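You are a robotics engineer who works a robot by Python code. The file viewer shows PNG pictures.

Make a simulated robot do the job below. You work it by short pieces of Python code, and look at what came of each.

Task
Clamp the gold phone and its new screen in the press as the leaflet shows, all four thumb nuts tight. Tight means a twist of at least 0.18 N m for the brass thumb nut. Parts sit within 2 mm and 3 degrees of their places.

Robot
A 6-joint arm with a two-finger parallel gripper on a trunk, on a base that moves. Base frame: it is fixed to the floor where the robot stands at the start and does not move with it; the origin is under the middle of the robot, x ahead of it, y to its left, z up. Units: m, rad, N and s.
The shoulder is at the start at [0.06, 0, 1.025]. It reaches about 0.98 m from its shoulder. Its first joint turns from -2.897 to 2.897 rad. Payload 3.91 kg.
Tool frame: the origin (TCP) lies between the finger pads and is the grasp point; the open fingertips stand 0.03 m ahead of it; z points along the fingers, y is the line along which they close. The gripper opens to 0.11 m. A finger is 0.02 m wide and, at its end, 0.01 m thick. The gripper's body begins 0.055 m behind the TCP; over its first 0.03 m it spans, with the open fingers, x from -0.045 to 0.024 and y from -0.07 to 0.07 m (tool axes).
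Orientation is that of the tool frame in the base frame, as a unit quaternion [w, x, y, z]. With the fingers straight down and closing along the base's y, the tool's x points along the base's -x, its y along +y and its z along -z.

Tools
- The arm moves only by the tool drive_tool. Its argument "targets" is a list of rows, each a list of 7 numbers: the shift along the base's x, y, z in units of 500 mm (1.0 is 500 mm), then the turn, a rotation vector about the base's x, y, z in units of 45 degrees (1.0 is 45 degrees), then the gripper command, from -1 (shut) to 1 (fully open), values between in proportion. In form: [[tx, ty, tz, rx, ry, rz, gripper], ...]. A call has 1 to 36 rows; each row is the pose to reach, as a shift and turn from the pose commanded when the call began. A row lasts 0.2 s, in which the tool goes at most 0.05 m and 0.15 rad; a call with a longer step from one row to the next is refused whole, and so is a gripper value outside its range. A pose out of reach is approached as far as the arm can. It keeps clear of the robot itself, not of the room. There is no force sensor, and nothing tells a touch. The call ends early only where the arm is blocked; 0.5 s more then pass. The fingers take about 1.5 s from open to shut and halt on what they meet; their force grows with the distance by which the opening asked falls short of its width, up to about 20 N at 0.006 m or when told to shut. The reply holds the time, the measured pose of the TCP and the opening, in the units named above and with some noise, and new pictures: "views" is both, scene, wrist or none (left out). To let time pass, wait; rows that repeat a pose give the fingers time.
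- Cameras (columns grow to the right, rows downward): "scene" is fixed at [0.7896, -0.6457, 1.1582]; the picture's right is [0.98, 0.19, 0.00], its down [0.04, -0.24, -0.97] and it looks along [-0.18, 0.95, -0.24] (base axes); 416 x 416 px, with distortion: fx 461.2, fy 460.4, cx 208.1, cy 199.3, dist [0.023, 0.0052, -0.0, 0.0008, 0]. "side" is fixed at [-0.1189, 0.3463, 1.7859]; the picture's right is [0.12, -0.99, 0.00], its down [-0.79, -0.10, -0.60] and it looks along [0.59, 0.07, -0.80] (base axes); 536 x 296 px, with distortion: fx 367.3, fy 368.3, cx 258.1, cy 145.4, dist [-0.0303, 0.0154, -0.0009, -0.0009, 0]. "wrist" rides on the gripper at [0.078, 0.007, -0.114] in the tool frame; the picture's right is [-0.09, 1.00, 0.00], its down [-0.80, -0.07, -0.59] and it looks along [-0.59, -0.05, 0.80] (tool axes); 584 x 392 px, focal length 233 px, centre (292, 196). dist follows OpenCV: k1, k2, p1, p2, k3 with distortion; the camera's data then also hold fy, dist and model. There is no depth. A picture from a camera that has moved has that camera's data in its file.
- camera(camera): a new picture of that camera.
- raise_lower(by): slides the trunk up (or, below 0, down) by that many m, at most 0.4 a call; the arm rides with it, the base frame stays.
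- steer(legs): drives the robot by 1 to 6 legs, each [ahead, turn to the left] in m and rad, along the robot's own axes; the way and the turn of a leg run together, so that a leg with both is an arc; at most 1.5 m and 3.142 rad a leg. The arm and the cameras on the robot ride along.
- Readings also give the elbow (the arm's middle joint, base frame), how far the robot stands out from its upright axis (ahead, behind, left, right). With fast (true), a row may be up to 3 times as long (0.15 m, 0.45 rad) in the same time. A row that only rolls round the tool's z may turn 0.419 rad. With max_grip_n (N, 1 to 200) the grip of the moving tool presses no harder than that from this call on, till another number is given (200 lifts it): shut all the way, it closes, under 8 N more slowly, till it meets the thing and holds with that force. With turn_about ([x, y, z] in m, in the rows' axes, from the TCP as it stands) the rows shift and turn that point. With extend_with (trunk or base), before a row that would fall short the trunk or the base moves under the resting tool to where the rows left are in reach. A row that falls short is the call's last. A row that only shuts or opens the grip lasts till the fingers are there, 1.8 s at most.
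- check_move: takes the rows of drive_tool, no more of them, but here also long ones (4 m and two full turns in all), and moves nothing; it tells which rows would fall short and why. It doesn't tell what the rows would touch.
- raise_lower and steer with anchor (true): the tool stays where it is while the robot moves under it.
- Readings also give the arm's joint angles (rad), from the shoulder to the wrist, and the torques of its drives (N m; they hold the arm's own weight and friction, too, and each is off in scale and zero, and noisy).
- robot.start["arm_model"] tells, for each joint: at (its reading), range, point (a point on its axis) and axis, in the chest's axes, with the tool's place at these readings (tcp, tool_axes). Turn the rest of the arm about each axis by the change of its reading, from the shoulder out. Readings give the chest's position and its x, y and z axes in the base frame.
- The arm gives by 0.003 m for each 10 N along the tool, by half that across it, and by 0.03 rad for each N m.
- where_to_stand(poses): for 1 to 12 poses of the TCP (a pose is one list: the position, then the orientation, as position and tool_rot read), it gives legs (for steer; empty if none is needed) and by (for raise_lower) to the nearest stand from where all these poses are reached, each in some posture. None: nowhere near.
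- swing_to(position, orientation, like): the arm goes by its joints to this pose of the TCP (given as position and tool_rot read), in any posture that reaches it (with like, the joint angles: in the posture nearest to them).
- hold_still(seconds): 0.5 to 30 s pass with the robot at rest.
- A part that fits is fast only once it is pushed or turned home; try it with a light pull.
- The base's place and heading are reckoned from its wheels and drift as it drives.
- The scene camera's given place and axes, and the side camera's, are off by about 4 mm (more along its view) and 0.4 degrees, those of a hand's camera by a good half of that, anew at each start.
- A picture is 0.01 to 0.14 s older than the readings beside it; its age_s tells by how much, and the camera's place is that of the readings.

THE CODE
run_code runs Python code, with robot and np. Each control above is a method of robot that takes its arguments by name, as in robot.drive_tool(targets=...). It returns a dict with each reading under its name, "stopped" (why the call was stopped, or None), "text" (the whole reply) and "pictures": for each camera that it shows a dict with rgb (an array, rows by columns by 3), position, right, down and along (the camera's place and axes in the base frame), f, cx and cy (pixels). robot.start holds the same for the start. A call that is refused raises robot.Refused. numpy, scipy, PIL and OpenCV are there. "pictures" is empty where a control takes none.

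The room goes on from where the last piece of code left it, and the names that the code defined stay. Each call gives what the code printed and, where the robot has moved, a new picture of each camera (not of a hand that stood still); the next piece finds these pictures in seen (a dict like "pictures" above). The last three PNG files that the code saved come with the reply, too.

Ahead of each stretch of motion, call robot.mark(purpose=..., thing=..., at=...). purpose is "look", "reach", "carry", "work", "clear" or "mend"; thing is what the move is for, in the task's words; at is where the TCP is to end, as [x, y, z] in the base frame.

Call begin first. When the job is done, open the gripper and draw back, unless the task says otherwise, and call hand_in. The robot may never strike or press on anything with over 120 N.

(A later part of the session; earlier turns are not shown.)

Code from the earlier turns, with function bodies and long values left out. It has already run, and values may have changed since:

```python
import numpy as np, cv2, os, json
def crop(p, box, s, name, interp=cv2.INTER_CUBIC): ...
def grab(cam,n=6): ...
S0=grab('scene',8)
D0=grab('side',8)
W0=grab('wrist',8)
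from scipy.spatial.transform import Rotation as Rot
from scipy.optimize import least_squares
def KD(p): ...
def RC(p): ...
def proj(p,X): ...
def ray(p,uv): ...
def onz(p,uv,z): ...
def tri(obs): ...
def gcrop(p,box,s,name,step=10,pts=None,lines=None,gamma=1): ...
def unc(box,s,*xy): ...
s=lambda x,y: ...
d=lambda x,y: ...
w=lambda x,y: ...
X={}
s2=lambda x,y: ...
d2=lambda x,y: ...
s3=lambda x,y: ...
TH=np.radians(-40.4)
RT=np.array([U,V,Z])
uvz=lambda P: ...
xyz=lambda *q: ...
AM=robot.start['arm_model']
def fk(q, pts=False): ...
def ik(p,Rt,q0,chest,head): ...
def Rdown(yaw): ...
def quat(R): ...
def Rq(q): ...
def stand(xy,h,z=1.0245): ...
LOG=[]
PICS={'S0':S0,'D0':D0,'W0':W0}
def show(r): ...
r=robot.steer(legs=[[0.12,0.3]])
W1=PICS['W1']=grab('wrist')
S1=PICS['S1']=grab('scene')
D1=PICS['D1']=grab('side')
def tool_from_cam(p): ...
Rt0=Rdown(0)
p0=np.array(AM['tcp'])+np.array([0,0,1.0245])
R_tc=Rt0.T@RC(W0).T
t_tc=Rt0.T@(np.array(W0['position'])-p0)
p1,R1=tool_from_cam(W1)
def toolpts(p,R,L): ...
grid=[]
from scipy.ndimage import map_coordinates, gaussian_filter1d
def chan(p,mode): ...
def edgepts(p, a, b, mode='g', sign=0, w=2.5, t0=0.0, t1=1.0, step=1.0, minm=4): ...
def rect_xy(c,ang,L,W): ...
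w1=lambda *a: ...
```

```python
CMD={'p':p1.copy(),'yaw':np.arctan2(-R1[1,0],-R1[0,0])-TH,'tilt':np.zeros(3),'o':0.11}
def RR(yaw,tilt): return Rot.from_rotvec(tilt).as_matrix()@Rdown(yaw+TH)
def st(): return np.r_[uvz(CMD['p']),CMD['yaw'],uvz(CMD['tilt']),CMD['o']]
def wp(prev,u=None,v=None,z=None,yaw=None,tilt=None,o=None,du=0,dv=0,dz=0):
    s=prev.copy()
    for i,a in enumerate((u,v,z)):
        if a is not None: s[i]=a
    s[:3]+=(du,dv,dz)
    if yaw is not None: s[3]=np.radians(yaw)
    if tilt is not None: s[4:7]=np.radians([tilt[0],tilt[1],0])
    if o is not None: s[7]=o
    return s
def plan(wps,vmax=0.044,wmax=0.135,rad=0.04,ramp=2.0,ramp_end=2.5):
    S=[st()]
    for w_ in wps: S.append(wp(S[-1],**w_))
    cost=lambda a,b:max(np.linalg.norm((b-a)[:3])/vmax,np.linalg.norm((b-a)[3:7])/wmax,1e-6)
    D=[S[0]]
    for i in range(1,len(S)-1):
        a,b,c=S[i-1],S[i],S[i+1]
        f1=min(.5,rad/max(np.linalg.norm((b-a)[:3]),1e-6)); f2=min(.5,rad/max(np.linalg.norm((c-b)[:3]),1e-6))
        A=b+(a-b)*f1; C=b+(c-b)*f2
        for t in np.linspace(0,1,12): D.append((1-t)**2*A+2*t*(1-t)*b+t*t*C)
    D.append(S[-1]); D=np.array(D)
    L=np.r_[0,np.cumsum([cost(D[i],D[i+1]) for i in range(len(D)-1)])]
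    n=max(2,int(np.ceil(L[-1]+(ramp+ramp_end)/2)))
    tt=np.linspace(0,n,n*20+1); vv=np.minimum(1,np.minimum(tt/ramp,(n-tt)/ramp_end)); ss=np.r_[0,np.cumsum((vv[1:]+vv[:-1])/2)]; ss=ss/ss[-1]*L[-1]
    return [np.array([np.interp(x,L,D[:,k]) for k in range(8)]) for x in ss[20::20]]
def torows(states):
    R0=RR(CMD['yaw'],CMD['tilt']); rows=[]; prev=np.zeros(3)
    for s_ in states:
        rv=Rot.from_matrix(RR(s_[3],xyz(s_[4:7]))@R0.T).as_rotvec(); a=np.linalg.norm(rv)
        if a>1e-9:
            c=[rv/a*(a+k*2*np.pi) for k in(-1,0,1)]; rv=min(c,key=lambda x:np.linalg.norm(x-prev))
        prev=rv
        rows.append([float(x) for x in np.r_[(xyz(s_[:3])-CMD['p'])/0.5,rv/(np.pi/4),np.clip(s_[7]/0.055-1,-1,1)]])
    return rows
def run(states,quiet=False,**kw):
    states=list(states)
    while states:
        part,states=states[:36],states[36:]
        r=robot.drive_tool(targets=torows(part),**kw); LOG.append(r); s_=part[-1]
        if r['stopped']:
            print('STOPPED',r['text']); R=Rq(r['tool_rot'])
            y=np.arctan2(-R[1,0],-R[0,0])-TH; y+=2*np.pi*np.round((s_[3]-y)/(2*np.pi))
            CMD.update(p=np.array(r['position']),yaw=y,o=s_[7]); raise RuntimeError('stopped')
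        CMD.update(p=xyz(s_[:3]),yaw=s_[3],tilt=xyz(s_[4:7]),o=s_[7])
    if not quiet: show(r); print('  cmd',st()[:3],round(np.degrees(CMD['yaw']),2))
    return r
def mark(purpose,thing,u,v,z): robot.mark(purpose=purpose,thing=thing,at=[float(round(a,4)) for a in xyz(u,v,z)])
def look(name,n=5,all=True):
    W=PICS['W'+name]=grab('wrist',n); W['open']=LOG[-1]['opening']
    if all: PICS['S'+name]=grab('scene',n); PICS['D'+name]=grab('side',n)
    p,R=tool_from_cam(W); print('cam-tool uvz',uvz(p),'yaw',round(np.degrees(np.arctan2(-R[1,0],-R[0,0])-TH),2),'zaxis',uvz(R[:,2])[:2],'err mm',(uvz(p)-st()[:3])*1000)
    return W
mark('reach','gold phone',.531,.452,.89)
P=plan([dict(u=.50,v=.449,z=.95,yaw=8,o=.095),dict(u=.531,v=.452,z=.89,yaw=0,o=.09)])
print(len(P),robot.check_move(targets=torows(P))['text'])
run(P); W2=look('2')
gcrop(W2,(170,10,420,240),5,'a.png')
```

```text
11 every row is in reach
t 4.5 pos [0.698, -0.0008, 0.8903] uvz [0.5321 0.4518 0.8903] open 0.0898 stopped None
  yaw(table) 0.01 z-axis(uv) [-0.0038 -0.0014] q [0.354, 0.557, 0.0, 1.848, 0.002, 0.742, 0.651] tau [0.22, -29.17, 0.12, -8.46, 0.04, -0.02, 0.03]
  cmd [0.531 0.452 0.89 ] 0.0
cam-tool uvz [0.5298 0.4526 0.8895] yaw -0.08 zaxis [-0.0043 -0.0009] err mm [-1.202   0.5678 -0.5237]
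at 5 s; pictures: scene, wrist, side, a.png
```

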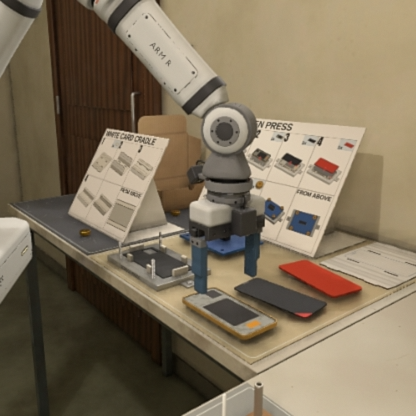

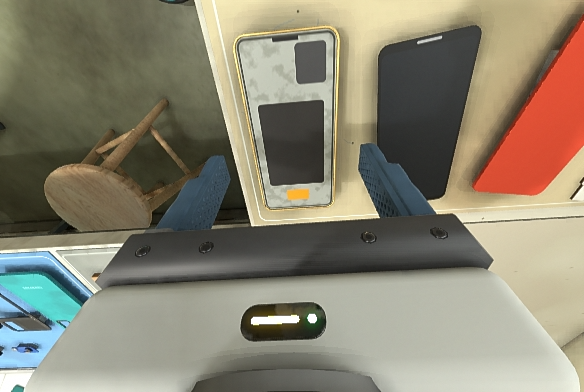

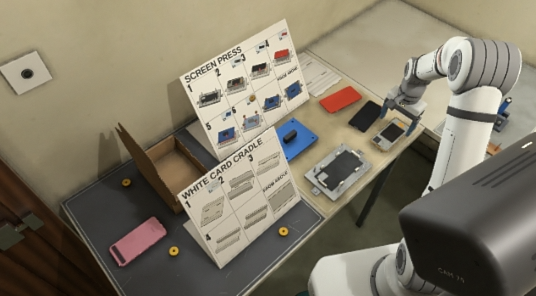

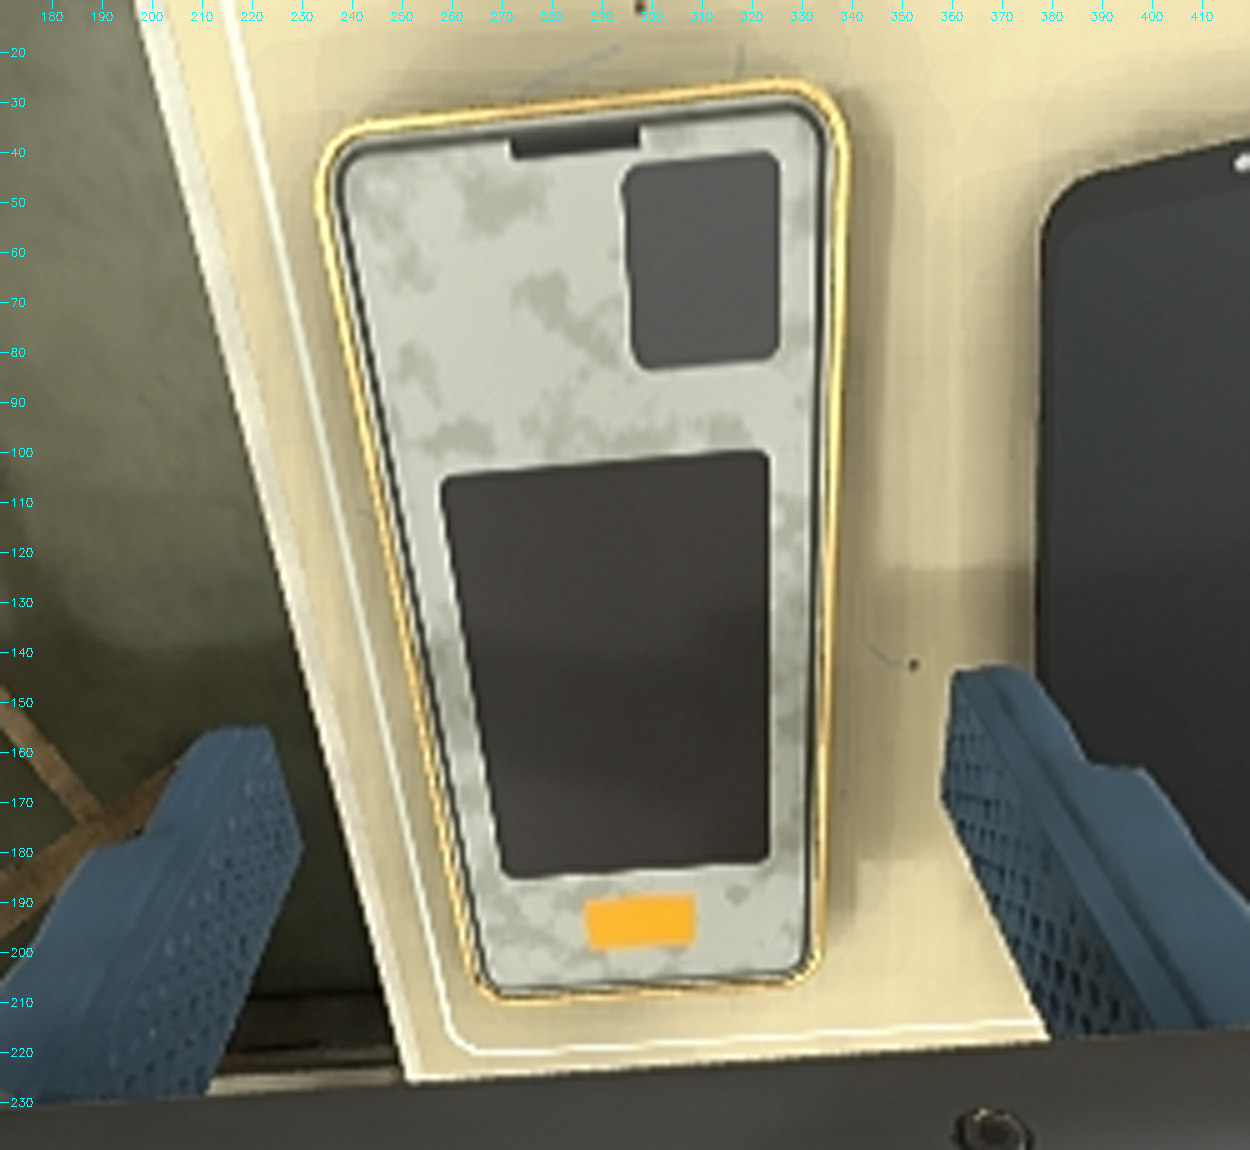

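```python
def toolcam(t,R): return dict(position=np.array(t),right=R[:,0],down=R[:,1],along=R[:,2],f=233.1,cx=292.,cy=196.)
for t in (t_tc,[.078,.007,-.114]):
    tc=toolcam(t,R_tc)
    for o in (0.0898,0.1102):
        print(o,proj(tc,[(.01,-o/2,.03),(-.01,-o/2,.03),(.01,o/2,.03),(-.01,o/2,.03)]).round(1).tolist())
print('obs .0898',unc((170,10),5,270,730,302,845,952,672,941,797).round(1).tolist())
print('obs .110',w1(266,618,301,720,1017,556,1003,665).round(1).tolist())
print(seen['wrist']['position'],W2['position'],seen['wrist']['along'],W2['along'])
for r in [robot.start]+LOG:
    a,b=fk(r['joint angles']); ca=np.array(r['chest axes']); print(r['chest position'],r['robot x, y, heading'],a)
gcrop(W2,(190,135,250,200),14,'a.png',step=5,gamma=.7)
gcrop(W2,(340,130,400,195),14,'b.png',step=5,gamma=.7)
gcrop(S0,(175,280,290,345),11,'c.png',step=5,gamma=.8)
```

```text
0.0898 [[225.8, 152.2], [232.8, 177.2], [359.2, 141.2], [356.9, 167.7]]
0.1102 [[211.1, 153.4], [219.2, 178.2], [374.9, 139.9], [371.4, 166.6]]
0.0898 [[225.2, 155.7], [232.3, 180.4], [358.5, 144.8], [356.2, 171.0]]
0.1102 [[210.6, 156.9], [218.6, 181.4], [374.1, 143.5], [370.8, 169.9]]
obs .0898 [[223.6, 155.6], [230.0, 178.6], [360.0, 144.0], [357.8, 169.0]]
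obs .110 [[208.7, 156.9], [216.5, 179.6], [375.6, 143.2], [372.5, 167.4]]
[0.6435 0.0553 1.0051] [0.6435 0.0553 1.0051] [ 0.4124 -0.4234 -0.8066] [ 0.4124 -0.4234 -0.8066]
[0.0006, 0.0001, 1.0245] [-0.002, -0.0007, 0.0] [0.4017 0.0072 0.0367]
[0.1229, 0.0087, 1.0252] [0.1253, 0.0127, 0.305] [0.4017 0.0072 0.0367]
[0.1227, 0.0087, 1.0252] [0.1253, 0.0127, 0.305] [ 0.5468 -0.1796 -0.1339]
at 5 s; pictures: a.png, b.png, c.png
```

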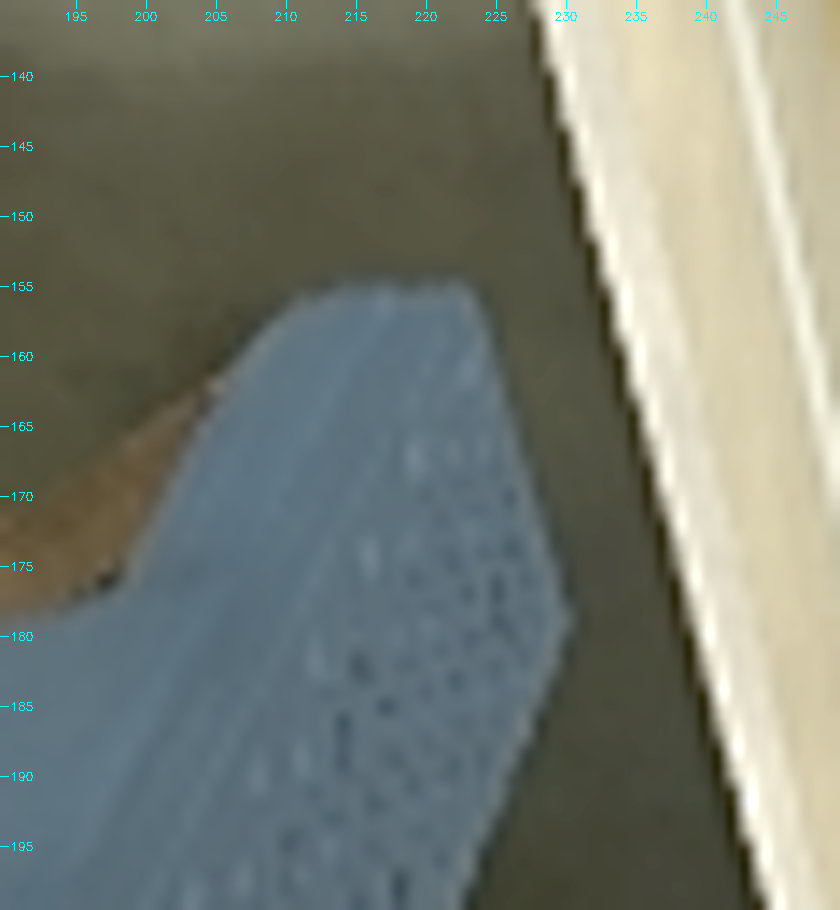

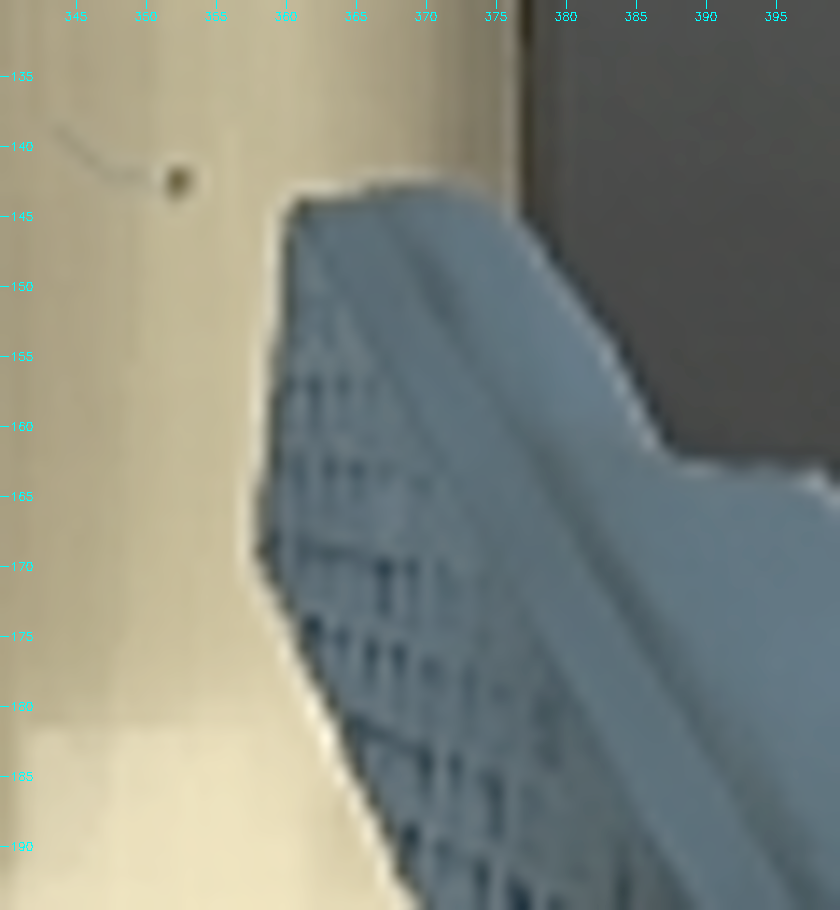

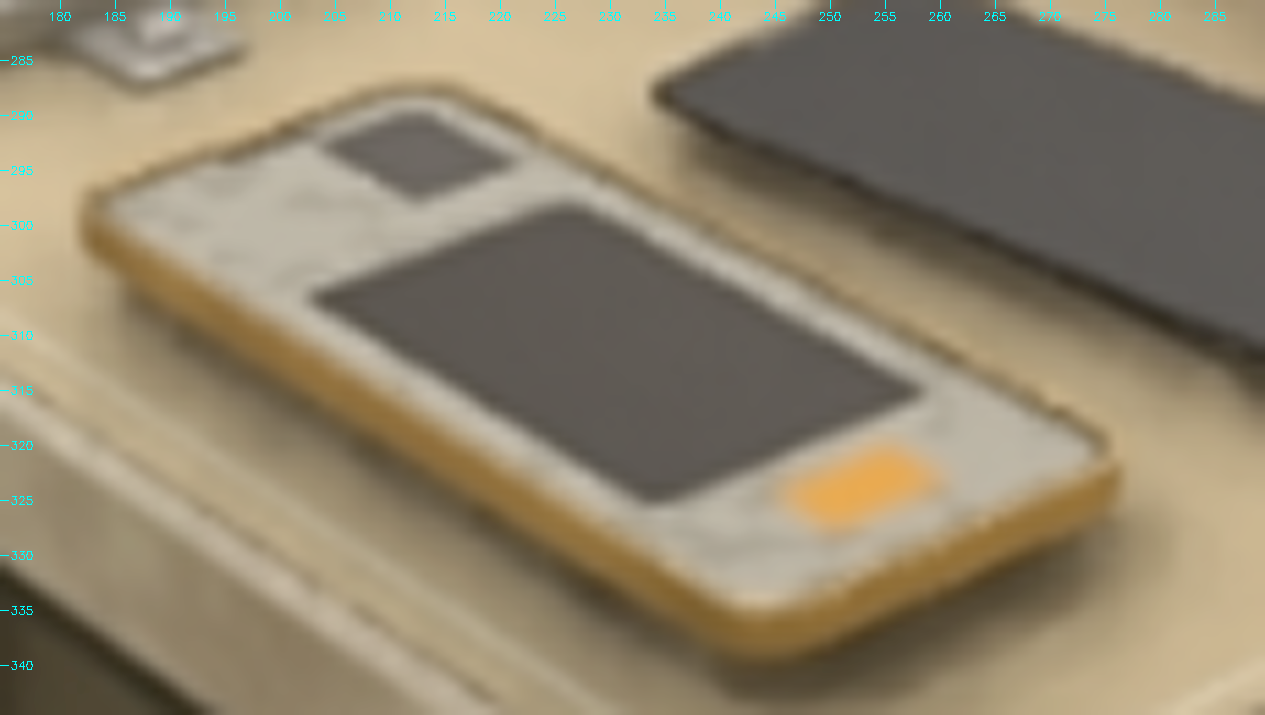

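```python
# joint fit, in table coordinates of the present stand
PAR={}; PRI={}
def par(n,v,s): PAR[n]=np.array(v,float); PRI[n]=(np.array(v,float),np.ones(len(v))*np.array(s,float))
par('camS',[0]*6,[.006]*3+[.009]*3); par('camD',[0]*6,[.006]*3+[.009]*3); par('camW',[0]*6,[.0025]*3+[.004]*3); par('odo0',[0]*3,[.005,.005,.006])
BIG=[.02,.02,.01,.1,.01,.01,.003]
def rectp(n,c,ang,L,W,t=0): par(n,[c[0],c[1],c[2],np.radians(ang),L,W,t],BIG[:6]+[.003 if t else 1e-6])
rectp('mat',(.2928,.4788,.822),0,.150,.070); rectp('base',(.2928,.4787,.8205),0,.185,.119,.010)
sh=np.array([-.002,.002,0])
rectp('bat',uvz([.7035,-.008,.8247])+sh,0,.0737,.05); rectp('sq',uvz(X['camsq'])+sh,0,.029,.021)
rectp('screen',uvz([.7731,.0724,.8195])+sh,6,.148,.067,.003); rectp('pad',uvz([.8405,.1633,.8206])+sh,-9.7,.151,.070,.004)
rectp('plate',(.2647,.665,.8235),0,.154,.118,.005)
par('phone',[.531,.452,.8247,0,.149,.068,.008],BIG)
def campose(name,P=None):
    P=P or PAR; p=PICS[name]; c=P['cam'+name[0]]
    R=RC(p)@RT.T; pos=uvz(p['position'])
    pos=pos+c[:3]@R; R=Rot.from_rotvec(c[3:]).as_matrix()@R
    if name[0]=='W':
        if 'e'+name in P: pos=pos+P['e'+name][:3]
        if 'odo' in p:
            o=P[p['odo']]; Q=Rot.from_euler('z',o[2]).as_matrix(); c0=np.array([.29,.48,0]); pos=Q@(pos-c0)+c0+[o[0],o[1],0]; R=R@Q.T
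    q={k:v for k,v in p.items()}; q.update(position=pos,right=R[0],down=R[1],along=R[2]); return q
W0['odo']='odo0'
def corners(r): return np.c_[rect_xy(r[:2],r[3],r[4],r[5]),np.ones(4)*r[2]]
def redge(r,i,campos):
    C=corners(r); a,b=C[i].copy(),C[(i+1)%4].copy(); t=b-a; n=np.array([t[1],-t[0],0])
    if (campos-a)@n>0: a[2]-=r[6]; b[2]-=r[6]
    return a,b
EDG=[]
def addedge(pic,obj,i,rng=((.12,.88),),mode='g',inside=-1,w=2.5):
    c=campose(pic); a,b=redge(PAR[obj],i,c['position'])
    pts=[]
    for t0,t1 in rng:
        A,B=proj(c,[a+(b-a)*t0,a+(b-a)*t1]); t=B-A; n=np.array([t[1],-t[0]])
        ins=np.sign((proj(c,PAR[obj][:3])[0]-A)@n)
        pts.append(edgepts(c,A,B,mode,sign=ins*inside,w=w))
    pts=np.vstack(pts)
    if len(pts)>=3:
        K,dd=KD(c); EDG.append(dict(pic=pic,obj=obj,i=i,px=pts,n=np.c_[cv2.undistortPoints(pts.reshape(-1,1,2),K,dd).reshape(-1,2),np.ones(len(pts))]))
PTS=[]  # (pic, function of P -> point, pixel, sigma)
def resid(P,split=False):
    C={}; out=[]
    def cam(n):
        if n not in C: C[n]=campose(n,P)
        return C[n]
    for e in EDG:
        c=cam(e['pic']); R=np.array([c['right'],c['down'],c['along']]); a,b=redge(P[e['obj']],e['i'],c['position'])
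        l=np.cross(R@(a-c['position']),R@(b-c['position'])); l/=np.linalg.norm(l[:2])
        out.append(e['n']@l*c['f']/(1 if split else 0.2*np.sqrt(len(e['n'])/2)))
    for pic,fn,px,sg in PTS: out.append((proj(cam(pic),fn(P))[0]-px)/(1 if split else sg))
    if split: return out
    for k in PRI: out.append((P[k]-PRI[k][0])/PRI[k][1])
    return np.concatenate(out)
def solve(free=None):
    ks=free or list(PAR); ix=np.cumsum([0]+[len(PAR[k]) for k in ks]); sc=np.concatenate([PRI[k][1] for k in ks]); x0=np.concatenate([PAR[k] for k in ks])
    def un(x):
        y=x0+x*sc; P=dict(PAR); P.update({k:y[ix[i]:ix[i+1]] for i,k in enumerate(ks)}); return P
    r=least_squares(lambda x:resid(un(x)),np.zeros(len(x0)),loss='soft_l1',f_scale=1.5,max_nfev=30)
    PAR.update(un(r.x)); sd=np.sqrt(np.diag(np.linalg.inv(r.jac.T@r.jac)))*sc
    return {k:sd[ix[i]:ix[i+1]] for i,k in enumerate(ks)}
def report(sd):
    for k in sd: print(k,PAR[k],'+-',(sd[k]*1000).round(1))
def overlay(pic,objs,box,s,name,**kw):
    c=campose(pic); L=[]
    for o in objs:
        for i in range(4):
            a,b=redge(PAR[o],i,c['position']); L.append(proj(c,np.linspace(a,b,6)))
    gcrop(c,box,s,name,lines=L,**kw)
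def collect(w=2.5):
    EDG.clear()
    M=[((.03,.17),(.36,.64),(.83,.97)),((.05,.22),(.78,.95))]
    for pic in ('W1','D0'):
        for i in range(4): addedge(pic,'mat',i,M[i%2],w=w)
    addedge('S0','mat',0,((.35,.55),(.88,.97)),w=w); addedge('S0','mat',1,((.03,.22),),w=w); addedge('S0','mat',2,((.37,.62),(.83,.97)),w=w); addedge('S0','mat',3,((.05,.9),),w=w)
    addedge('W0','mat',2,((.8,.97),),w=w); addedge('W0','mat',3,M[1],w=w); addedge('W0','mat',1,((.7,.95),),w=w); addedge('W0','mat',0,((.02,.08),(.88,.97)),w=w)
    for pic in ('W2','S0','D0'):
        for i in range(4):
            addedge(pic,'bat',i,w=w); addedge(pic,'sq',i,((.2,.8),),w=min(w,1.8))
    for i in range(4): addedge('W1','sq',i,((.2,.8),),w=min(w,1.8))
    for pic in ('S0','D0'):
        for i in range(4):
            addedge(pic,'screen',i,[((.1,.8),),((.3,.85),),((.1,.9),),((.12,.3),(.7,.88))][i],mode='r',w=w); addedge(pic,'pad',i,mode='rg',inside=1,w=w)
    addedge('W2','screen',0,((.08,.5),),mode='r',w=w); addedge('W2','screen',2,mode='r',w=w); addedge('W2','screen',3,mode='r',w=w)
    addedge('W1','screen',0,((.08,.8),),mode='r',w=w); addedge('W1','screen',2,((.65,.9),),mode='r',w=w); addedge('W1','screen',3,mode='r',w=w)
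    addedge('W2','pad',0,mode='rg',inside=1,w=w); addedge('W2','pad',1,mode='rg',inside=1,w=w)
    for pic,ed in {'S0':{0:(.05,.95),1:(.05,.95),3:(.3,.95)},'D0':{0:(.2,.95),1:(.05,.95),2:(.05,.4)},'W0':{0:(.03,.5),3:(.05,.95),2:(.5,.97)},'W1':{0:(.6,.97),1:(.03,.6),3:(.5,.95)}}.items():
        for i,rg in ed.items(): addedge(pic,'plate',i,(rg,),mode='rb',w=w)
for w_ in (4,2.5,1.5):
    collect(w_); sd=solve()
report(sd)
print([(e['pic'],e['obj'],e['i'],round(r.mean(),2)) for e,r in zip(EDG,resid(PAR,True)) if abs(r.mean())>.3], len(EDG))
overlay('W2',['bat','sq','screen','pad','phone'],(200,0,584,240),3.5,'a.png')
overlay('S0',['bat','sq','screen','pad','phone','mat','plate','base'],(100,220,370,345),5,'b.png')
```

```text
camS [-0.0036 -0.0026  0.0065  0.0071 -0.0076  0.0062] +- [2.8 2.9 3.1 2.6 3.8 2.5]
camD [-0.0042 -0.0021  0.004   0.0052 -0.0003  0.0034] +- [4.  3.7 4.2 3.  3.3 3.4]
camW [ 0.0021  0.0012 -0.0017 -0.0023  0.0003  0.0048] +- [1.2 1.5 1.8 2.1 2.3 3.1]
odo0 [-0.0004  0.0015  0.0011] +- [0.8 0.7 1.9]
mat [ 0.2922  0.4807  0.817  -0.003   0.1526  0.0727  0.    ] +- [1.  1.2 2.4 4.1 0.5 0.3 0. ]
base [0.2928 0.4787 0.8205 0.     0.185  0.119  0.01  ] +- [ 20.  20.  10. 100.  10.  10.   3.]
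bat [ 0.5384  0.4544  0.8203 -0.0047  0.075   0.0512 -0.    ] +- [0.9 1.1 2.3 5.3 0.4 0.3 0. ]
sq [ 0.4762  0.4712  0.8199 -0.0051  0.0255  0.0214 -0.    ] +- [ 0.9  1.1  2.3 10.7  0.2  0.2  0. ]
screen [0.5398 0.561  0.8151 0.1103 0.1454 0.0668 0.0042] +- [1.3 1.5 2.4 4.2 1.1 0.4 0.5]
pad [ 0.5323  0.6733  0.8158 -0.1732  0.1521  0.0741  0.0005] +- [1.6 1.9 2.5 5.  1.2 1.1 0.8]
plate [ 0.2636  0.6706  0.8155 -0.0047  0.1562  0.1188  0.0033] +- [1.6 1.9 2.6 5.3 0.7 0.9 0.6]
phone [0.531  0.452  0.8247 0.     0.149  0.068  0.008 ] +- [ 20.  20.  10. 100.  10.  10.   3.]
[('S0', 'mat', 1, np.float64(0.31)), ('S0', 'mat', 3, np.float64(0.34)), ('D0', 'pad', 0, np.float64(-0.36)), ('S0', 'plate', 0, np.float64(0.38))] 79
at 5 s; pictures: a.png, b.png
```

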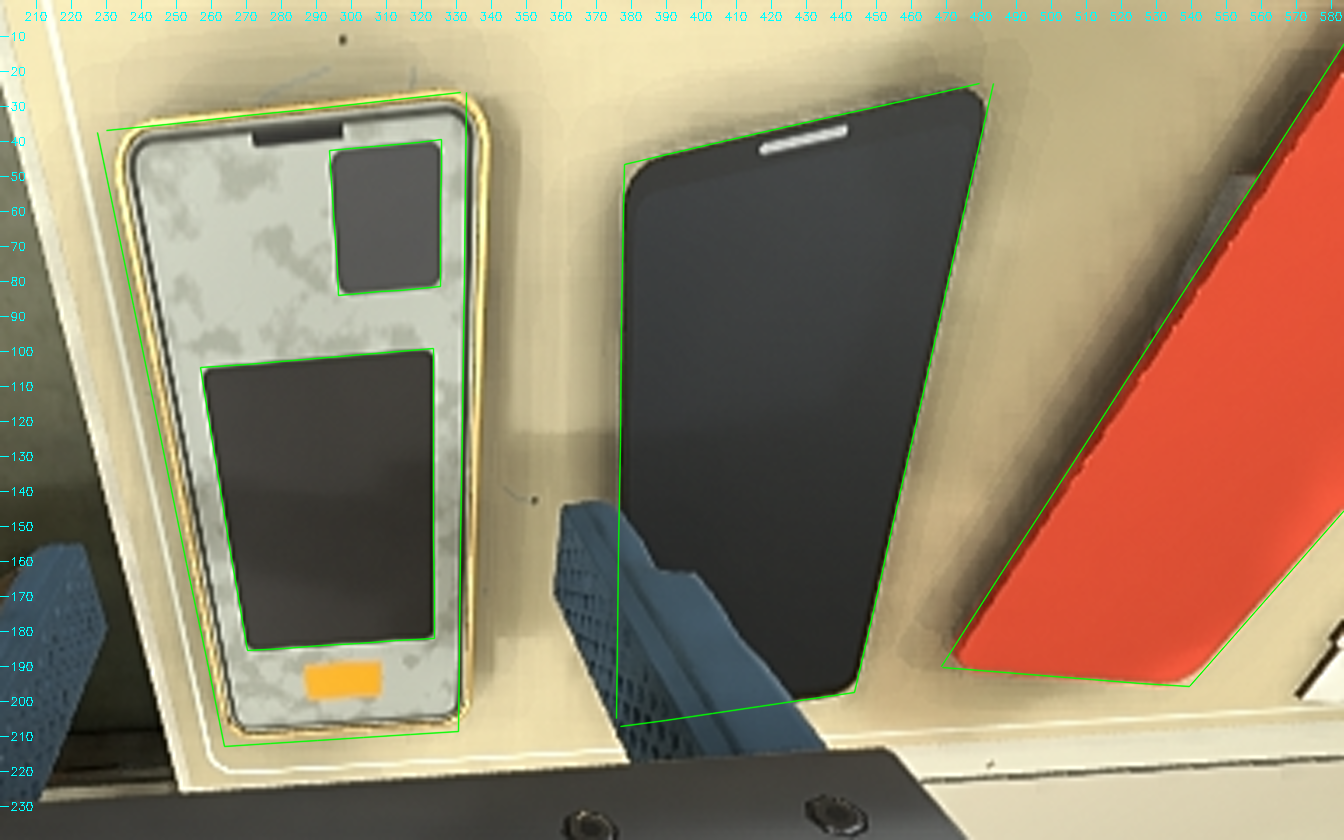

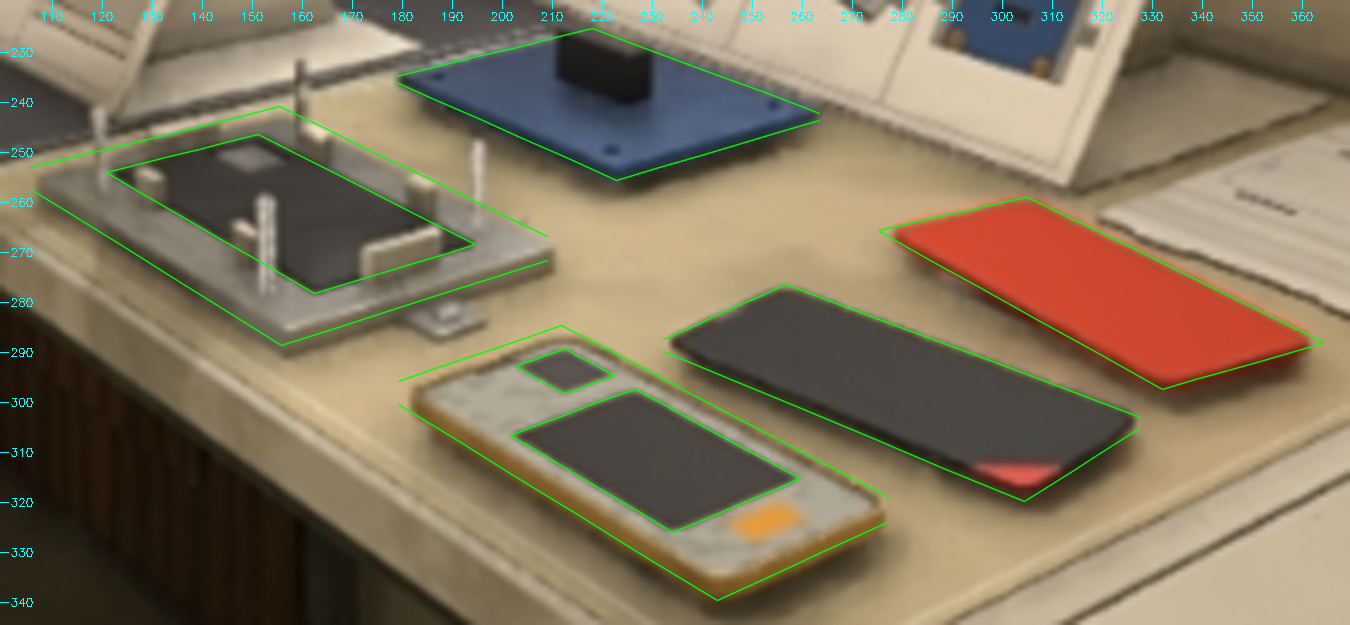

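```python
def toolpose(r): return uvz(r['position']),RT@Rq(r['tool_rot'])
TP={'0':toolpose(robot.start)+(0.1102,),'1':toolpose(LOG[0])+(0.1102,),'2':toolpose(LOG[1])+(0.0898,)}
def fingerlines(c,tp,h=0.03):
    p,R,o=tp; L=[]
    for sg in(-1,1):
        y0,y1=sg*o/2,sg*(o/2+.01)
        q=[(.01,y0),(.01,y1),(-.01,y1),(-.01,y0),(.01,y0)]
        L.append(proj(c,toolpts(p,R,[(x,y,.03) for x,y in q])))
        for x,y in q[:4]: L.append(proj(c,toolpts(p,R,[(x,y,.03),(x,y,.03-h)])))
    return L
c=campose('S2'); gcrop(c,(180,235,275,305),13,'a.png',lines=fingerlines(c,TP['2']),step=5,gamma=.8)
gcrop(c,(180,235,275,305),13,'b.png',step=5,gamma=.8)
c=campose('S1'); gcrop(c,(105,120,155,170),13,'c.png',lines=fingerlines(c,TP['1']),step=5,gamma=.8)
```

```text
at 5 s; pictures: a.png, b.png, c.png
```

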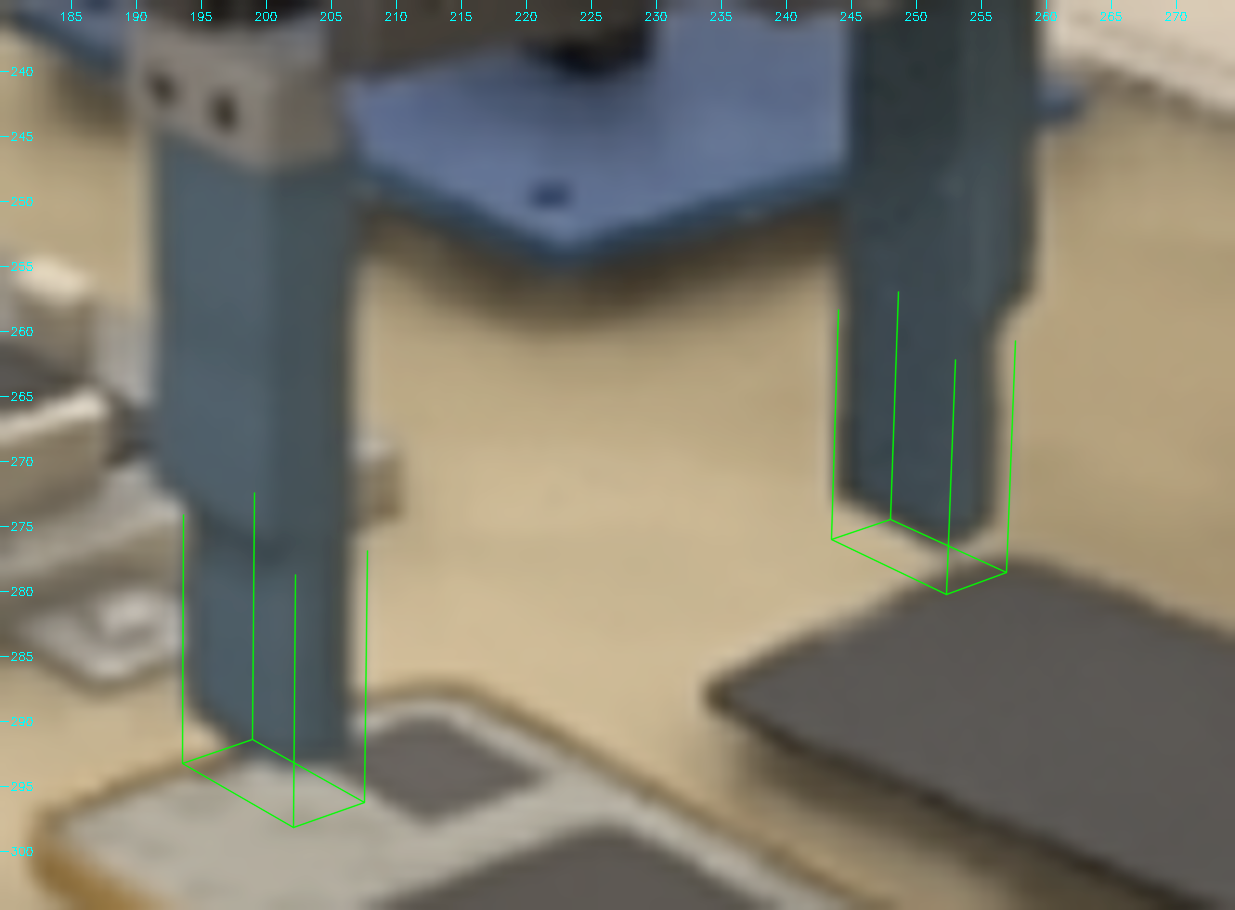

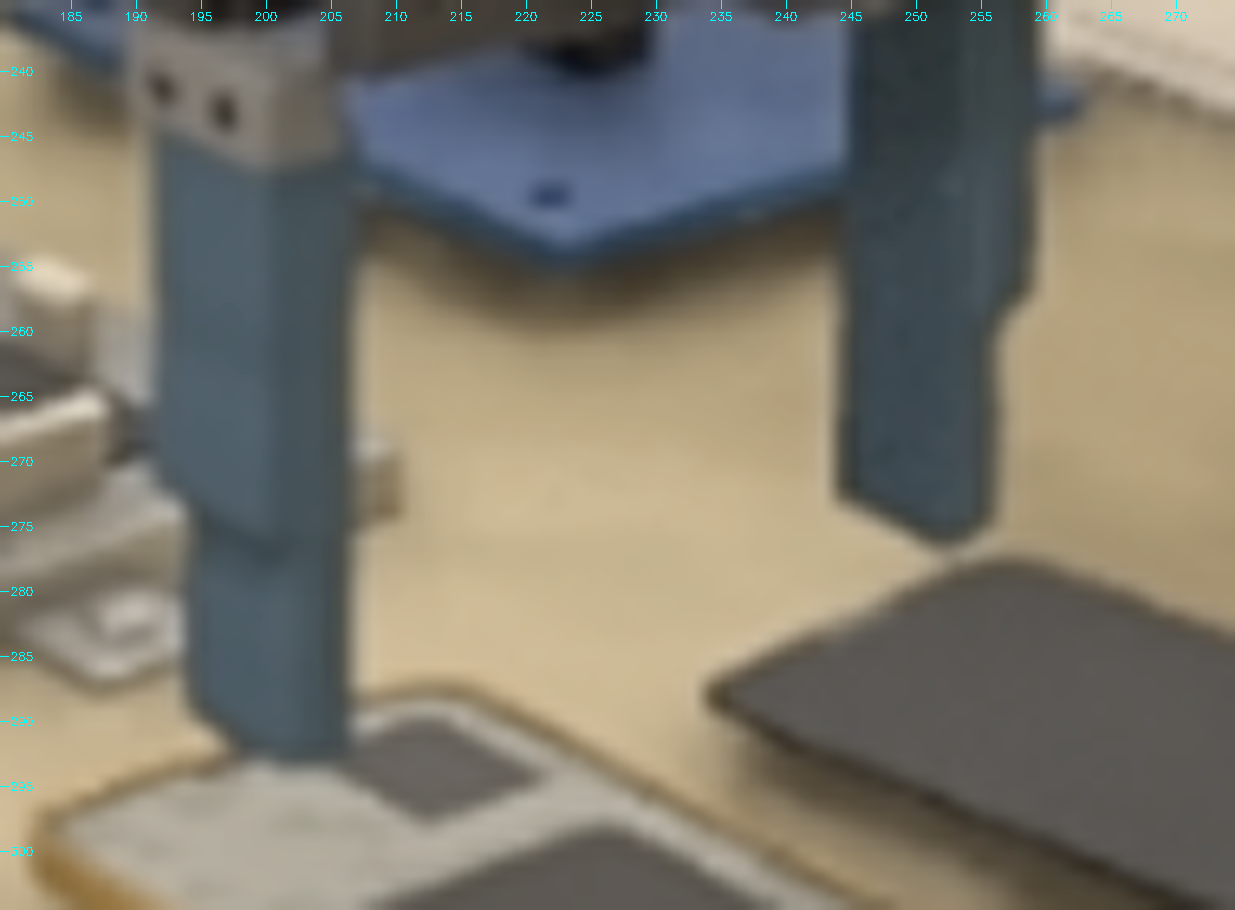

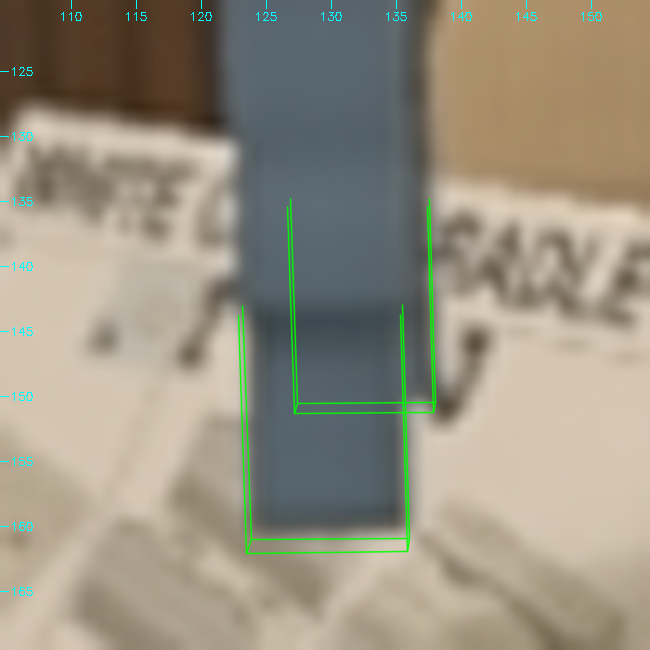

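```python
T_TC=np.array([.078,.007,-.114])
par('fing',[.0095,.0005,.029],[.002,.001,.003])   # half width, pad set-back, tip
HYP=[1]
def toolof(k,P):
    if HYP[0]==1:
        p=PICS['W'+k]; R=RT@RC(p).T@R_tc.T; pos=uvz(p['position'])-R@T_TC
    else: pos,R=TP[k][:2]
    if 'odo' in PICS['W'+k]:
        o=P[PICS['W'+k]['odo']]; Q=Rot.from_euler('z',o[2]).as_matrix(); c0=np.array([.29,.48,0]); pos=Q@(pos-c0)+c0+[o[0],o[1],0]; R=Q@R
    return pos,R
def campose(name,P=None):
    P=P or PAR; p=PICS[name]; c=P['cam'+name[0]]
    if name[0]=='W':
        pos,Rt=toolof(name[1:],P); pos=pos+Rt@T_TC; R=(Rt@R_tc).T
    else: R=RC(p)@RT.T; pos=uvz(p['position'])
    pos=pos+c[:3]@R; R=Rot.from_rotvec(c[3:]).as_matrix()@R
    q=dict(p); q.update(position=pos,right=R[0],down=R[1],along=R[2]); return q
def tipfn(k,sx,sy,o):
    def f(P):
        pos,R=toolof(k,P); g=P['fing']; return pos+R@[sx*g[0],sy*(o/2+g[1]),g[2]]
    return f
PTS.clear()
for (sx,sy),a,b in zip([(1,-1),(-1,-1),(1,1),(-1,1)],[(223.4,155.0),(230.4,178.8),(360.1,143.8),(357.7,169.1)],[(208.7,156.5),(216.6,179.7),(375.6,142.9),(372.4,167.6)]):
    PTS.append(('W2',tipfn('2',sx,sy,.0898),np.array(a),.4)); PTS.append(('W1',tipfn('1',sx,sy,.1102),np.array(b),.5))
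for sx,px in((1,(243.9,272.9)),(-1,(252.3,277.0))): PTS.append(('S2',tipfn('2',sx,1,.0898),np.array(px),.35))
for sx,px in((1,(53.4,159.0)),(-1,(63.9,159.7))): PTS.append(('S0',tipfn('0',sx,1,.1102),np.array(px),.5))
for sx,px in((1,(124.0,159.9)),(-1,(135.9,159.9))): PTS.append(('S1',tipfn('1',sx,-1,.1102),np.array(px),.6))
par('stud',[.061,.047,.036],[.003,.003,.005])
def studfn(i,top=True):
    def f(P):
        m=P['mat']; s_=P['stud']; return np.r_[rect_xy(m[:2],m[3],2*s_[0],2*s_[1])[i],m[2]+s_[2]]
    return f
for i,(a,b,c_) in enumerate(zip([(158,212),(426,353),(766,265),(480,138)],[(576,272),(203,630),(431,780),(806,485)],[(833,200),(494,471),(673,681),(992,475)])):
    PTS.append(('S0',studfn(i),s(*a)[1],.5)); PTS.append(('W0',studfn(i),w(*b)[1],.5)); PTS.append(('W1',studfn(i),w1(*c_)[0],.5))
for h in (2,1):
    HYP[0]=h; sd=solve(); print('HYP',h,'cost',(resid(PAR)**2).sum()); report(sd)
    print(np.array(resid(PAR,True)[len(EDG):len(EDG)+14]).round(1).tolist())
```

```text
HYP 2 cost 153.79822305334437
camS [-0.0046 -0.0034  0.0002  0.0095 -0.0093  0.0024] +- [1.7 2.3 1.5 2.1 2.2 1.4]
camD [-0.0023 -0.0034  0.0042  0.0061 -0.0009  0.001 ] +- [3.1 3.4 3.4 2.8 2.7 1.9]
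camW [ 0.0005  0.002  -0.0002 -0.0003  0.0019  0.0023] +- [0.2 1.1 1.4 1.1 1.1 1.3]
odo0 [0.0002 0.0019 0.0009] +- [0.3 0.4 1.7]
mat [ 0.2944  0.4792  0.816  -0.0054  0.1524  0.0727  0.    ] +- [0.3 0.3 1.8 2.2 0.3 0.3 0. ]
base [ 0.2928  0.4787  0.8205 -0.      0.185   0.119   0.01  ] +- [ 20.  20.  10. 100.  10.  10.   3.]
bat [ 0.5407  0.4522  0.8189 -0.0064  0.0753  0.0513 -0.    ] +- [0.2 0.1 1.8 4.2 0.2 0.2 0. ]
sq [ 0.4783  0.4692  0.8186 -0.0068  0.0256  0.0214 -0.    ] +- [ 0.2  0.2  1.8 10.2  0.1  0.1  0. ]
screen [0.5423 0.5591 0.8134 0.1092 0.1459 0.067  0.004 ] +- [0.5 0.4 1.8 2.7 0.9 0.3 0.5]
pad [ 0.5355  0.6718  0.814  -0.1732  0.152   0.0737  0.0008] +- [0.5 0.7 1.9 3.6 1.  1.  0.8]
plate [ 0.2665  0.6696  0.8142 -0.0088  0.1561  0.1188  0.0036] +- [0.5 0.8 2.  3.9 0.5 0.8 0.6]
phone [0.531  0.452  0.8247 0.     0.149  0.068  0.008 ] +- [ 20.  20.  10. 100.  10.  10.   3.]
fing [0.0095 0.0008 0.0279] +- [0.1 0.2 1.8]
stud [0.0619 0.0476 0.0347] +- [0.3 0.3 0.4]
[[0.0, -0.0], [0.0, -0.4], [-0.1, -0.2], [-0.1, -0.1], [-0.1, 0.2], [0.2, -0.1], [0.0, 0.0], [0.0, 0.4], [-0.0, 0.4], [-0.1, 0.2], [-0.1, -0.4], [-0.1, -0.7], [0.4, -0.1], [-0.1, -0.2]]
HYP 1 cost 167.79137338991546
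camS [-0.0072 -0.0048  0.0028  0.0104 -0.0134 -0.0006] +- [1.8 2.4 1.6 2.1 2.3 1.5]
camD [-0.004  -0.0067  0.0074  0.0073 -0.0025 -0.0023] +- [3.2 3.7 3.6 3.  2.8 1.9]
camW [ 0.0009  0.0026  0.0002 -0.0052  0.004  -0.0004] +- [0.2 1.1 1.5 1.1 1.1 1.4]
odo0 [-0.0013  0.0026  0.0015] +- [0.3 0.5 1.7]
mat [ 0.2945  0.4804  0.817  -0.0092  0.1521  0.0725  0.    ] +- [0.3 0.3 1.9 2.2 0.3 0.3 0. ]
base [0.2928 0.4787 0.8205 0.     0.185  0.119  0.01  ] +- [ 20.  20.  10. 100.  10.  10.   3.]
bat [ 0.5398  0.4525  0.8198 -0.0113  0.0748  0.051  -0.    ] +- [0.2 0.1 1.8 4.2 0.2 0.2 0. ]
sq [ 0.4778  0.4697  0.8196 -0.0116  0.0255  0.0213 -0.    ] +- [ 0.2  0.2  1.8 10.2  0.1  0.1  0. ]
screen [0.542  0.5591 0.8141 0.1027 0.1453 0.0669 0.0039] +- [0.5 0.4 1.9 2.7 0.9 0.3 0.5]
pad [ 0.5358  0.6718  0.8144 -0.1818  0.1516  0.0732  0.0008] +- [0.6 0.7 2.  3.6 1.  1.  0.8]
plate [ 0.2672  0.6706  0.8147 -0.0133  0.156   0.1184  0.0035] +- [0.5 0.8 2.  4.  0.5 0.8 0.6]
phone [ 0.531   0.452   0.8247 -0.      0.149   0.068   0.008 ] +- [ 20.  20.  10. 100.  10.  10.   3.]
fing [0.0094 0.0007 0.0281] +- [0.1 0.2 1.8]
stud [0.0617 0.0474 0.0347] +- [0.3 0.3 0.4]
[[-0.0, 0.2], [-0.0, -0.1], [-0.1, 0.0], [-0.1, 0.2], [-0.2, 0.0], [0.1, -0.4], [0.0, -0.1], [0.1, 0.2], [-0.1, 0.7], [-0.1, 0.5], [-0.0, -0.4], [0.1, -0.7], [0.7, -0.2], [0.3, -0.4]]
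at 5 s; pictures: none, as the robot has not moved
```

```python
HYP[0]=2; solve()
rectp('inner',(.532,.4522,.8189),-.35,.142,.063); par('phone',[.532,.4522,.8189,-.006,.149,.0695,.008],[.02,.02,.0003,.1,.01,.01,.003]); PRI['inner'][1][2]=.0003
for w_ in (3,1.5):
    EDG[:]=[e for e in EDG if e['obj'] not in('inner','phone')]
    for i in range(4): addedge('W2','inner',i,((.1,.3),(.7,.9)) if i==3 else ((.12,.88),),mode='b',inside=1,w=w_)
    for i in (0,2,3): addedge('W2','phone',i,mode='r',inside=1,w=w_)
    for i in (0,1): addedge('S0','phone',i,mode='rb',inside=1,w=w_)
    addedge('W2','phone',1,mode='b',inside=-1,w=w_)
    sd=solve(['inner','phone'])
report(sd)
overlay('W2',['inner','phone'],(220,15,350,220),5,'a.png')
overlay('S0',['phone'],(175,280,290,345),10,'b.png')
c=campose('S0')
print('table z from mat corner', tri([(campose('S0'),(251,364)),(campose('W2'),unc((170,10),5,408,1080)[0])]))
```

```text
inner [ 0.533   0.4524  0.8189 -0.0061  0.1429  0.064   0.    ] +- [0.2 0.1 0.3 2.2 0.3 0.2 0. ]
phone [ 0.5333  0.4523  0.8188 -0.0076  0.1508  0.0723  0.0048] +- [0.1 0.1 0.3 2.2 0.3 0.2 0.5]
table z from mat corner (array([0.6434, 0.3945, 0.8046]), [array([-1.2,  0.3]), array([1.1, 0.7])])
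at 5 s; pictures: a.png, b.png
```

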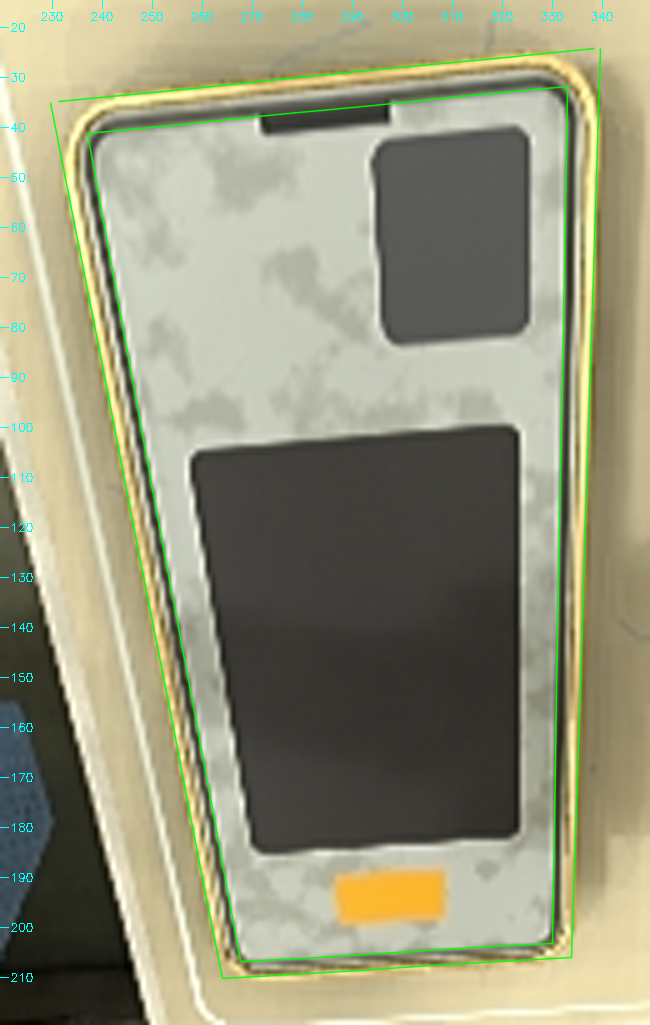

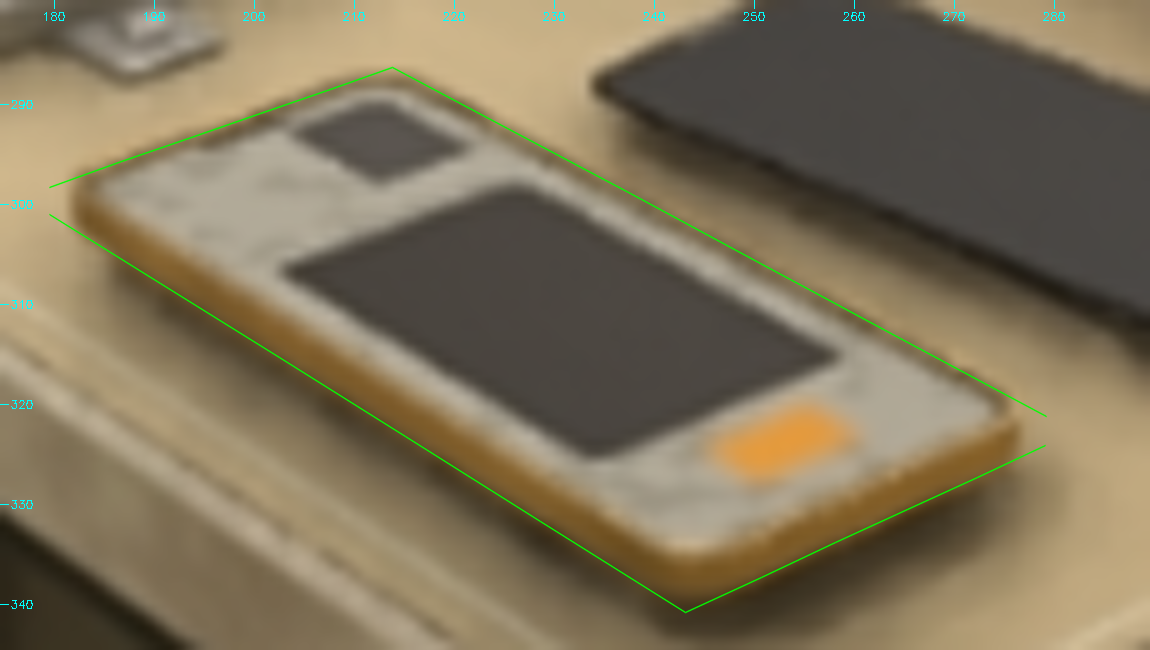

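```python
CMD['p']=CMD['p']+xyz(.001,-.0004,.0003)
def look(name,n=5,all=True):
    W=PICS['W'+name]=grab('wrist',n)
    if all: PICS['S'+name]=grab('scene',n); PICS['D'+name]=grab('side',n)
    TP[name]=toolpose(LOG[-1])+(LOG[-1]['opening'],)
    R=RT@RC(W).T@R_tc.T; p=uvz(W['position'])-R@T_TC
    print('cam-tool - reported mm',((p-TP[name][0])*1000).round(1),'rot mrad',(Rot.from_matrix(R@TP[name][1].T).as_rotvec()*1000).round(1),'reported - cmd mm',((TP[name][0]-st()[:3])*1000).round(1))
    return W
def grip(o,**kw): return run([wp(st(),o=o)],**kw)
mark('reach','gold phone',.5332,.4523,.841)
run(plan([dict(u=.5332,v=.4523,z=.841,yaw=-.38,o=.086)],vmax=.025))
grip(.055)
W3=look('3')
c=campose('S3'); gcrop(c,(175,260,290,345),9,'a.png',lines=fingerlines(c,TP['3']))
gcrop(W3,(170,0,420,240),4,'b.png')
```

```text
t 5.8 pos [0.6999, -0.0018, 0.8403] uvz [0.5342 0.4522 0.8403] open 0.0862 stopped None
  yaw(table) -0.71 z-axis(uv) [-0.0056 -0.002 ] q [0.354, 0.646, 0.0, 1.861, 0.002, 0.641, 0.658] tau [0.67, -30.28, 0.23, -8.05, 0.1, -0.08, -0.01]
  cmd [0.5332 0.4523 0.841 ] -0.38
t 6.6 pos [0.6993, -0.0016, 0.8406] uvz [0.5336 0.452  0.8406] open 0.0719 stopped None
  yaw(table) -0.46 z-axis(uv) [0.0031 0.0032] q [0.356, 0.642, 0.0, 1.868, 0.005, 0.63, 0.654] tau [0.63, -28.45, 0.2, -5.57, 0.08, 0.21, 0.0]
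  cmd [0.5332 0.4523 0.841 ] -0.38
cam-tool - reported mm [-0.3  1.7  3.3] rot mrad [3.5 1.9 0.7] reported - cmd mm [ 0.4 -0.3 -0.4]
at 7 s; pictures: scene, wrist, side, a.png, b.png
```

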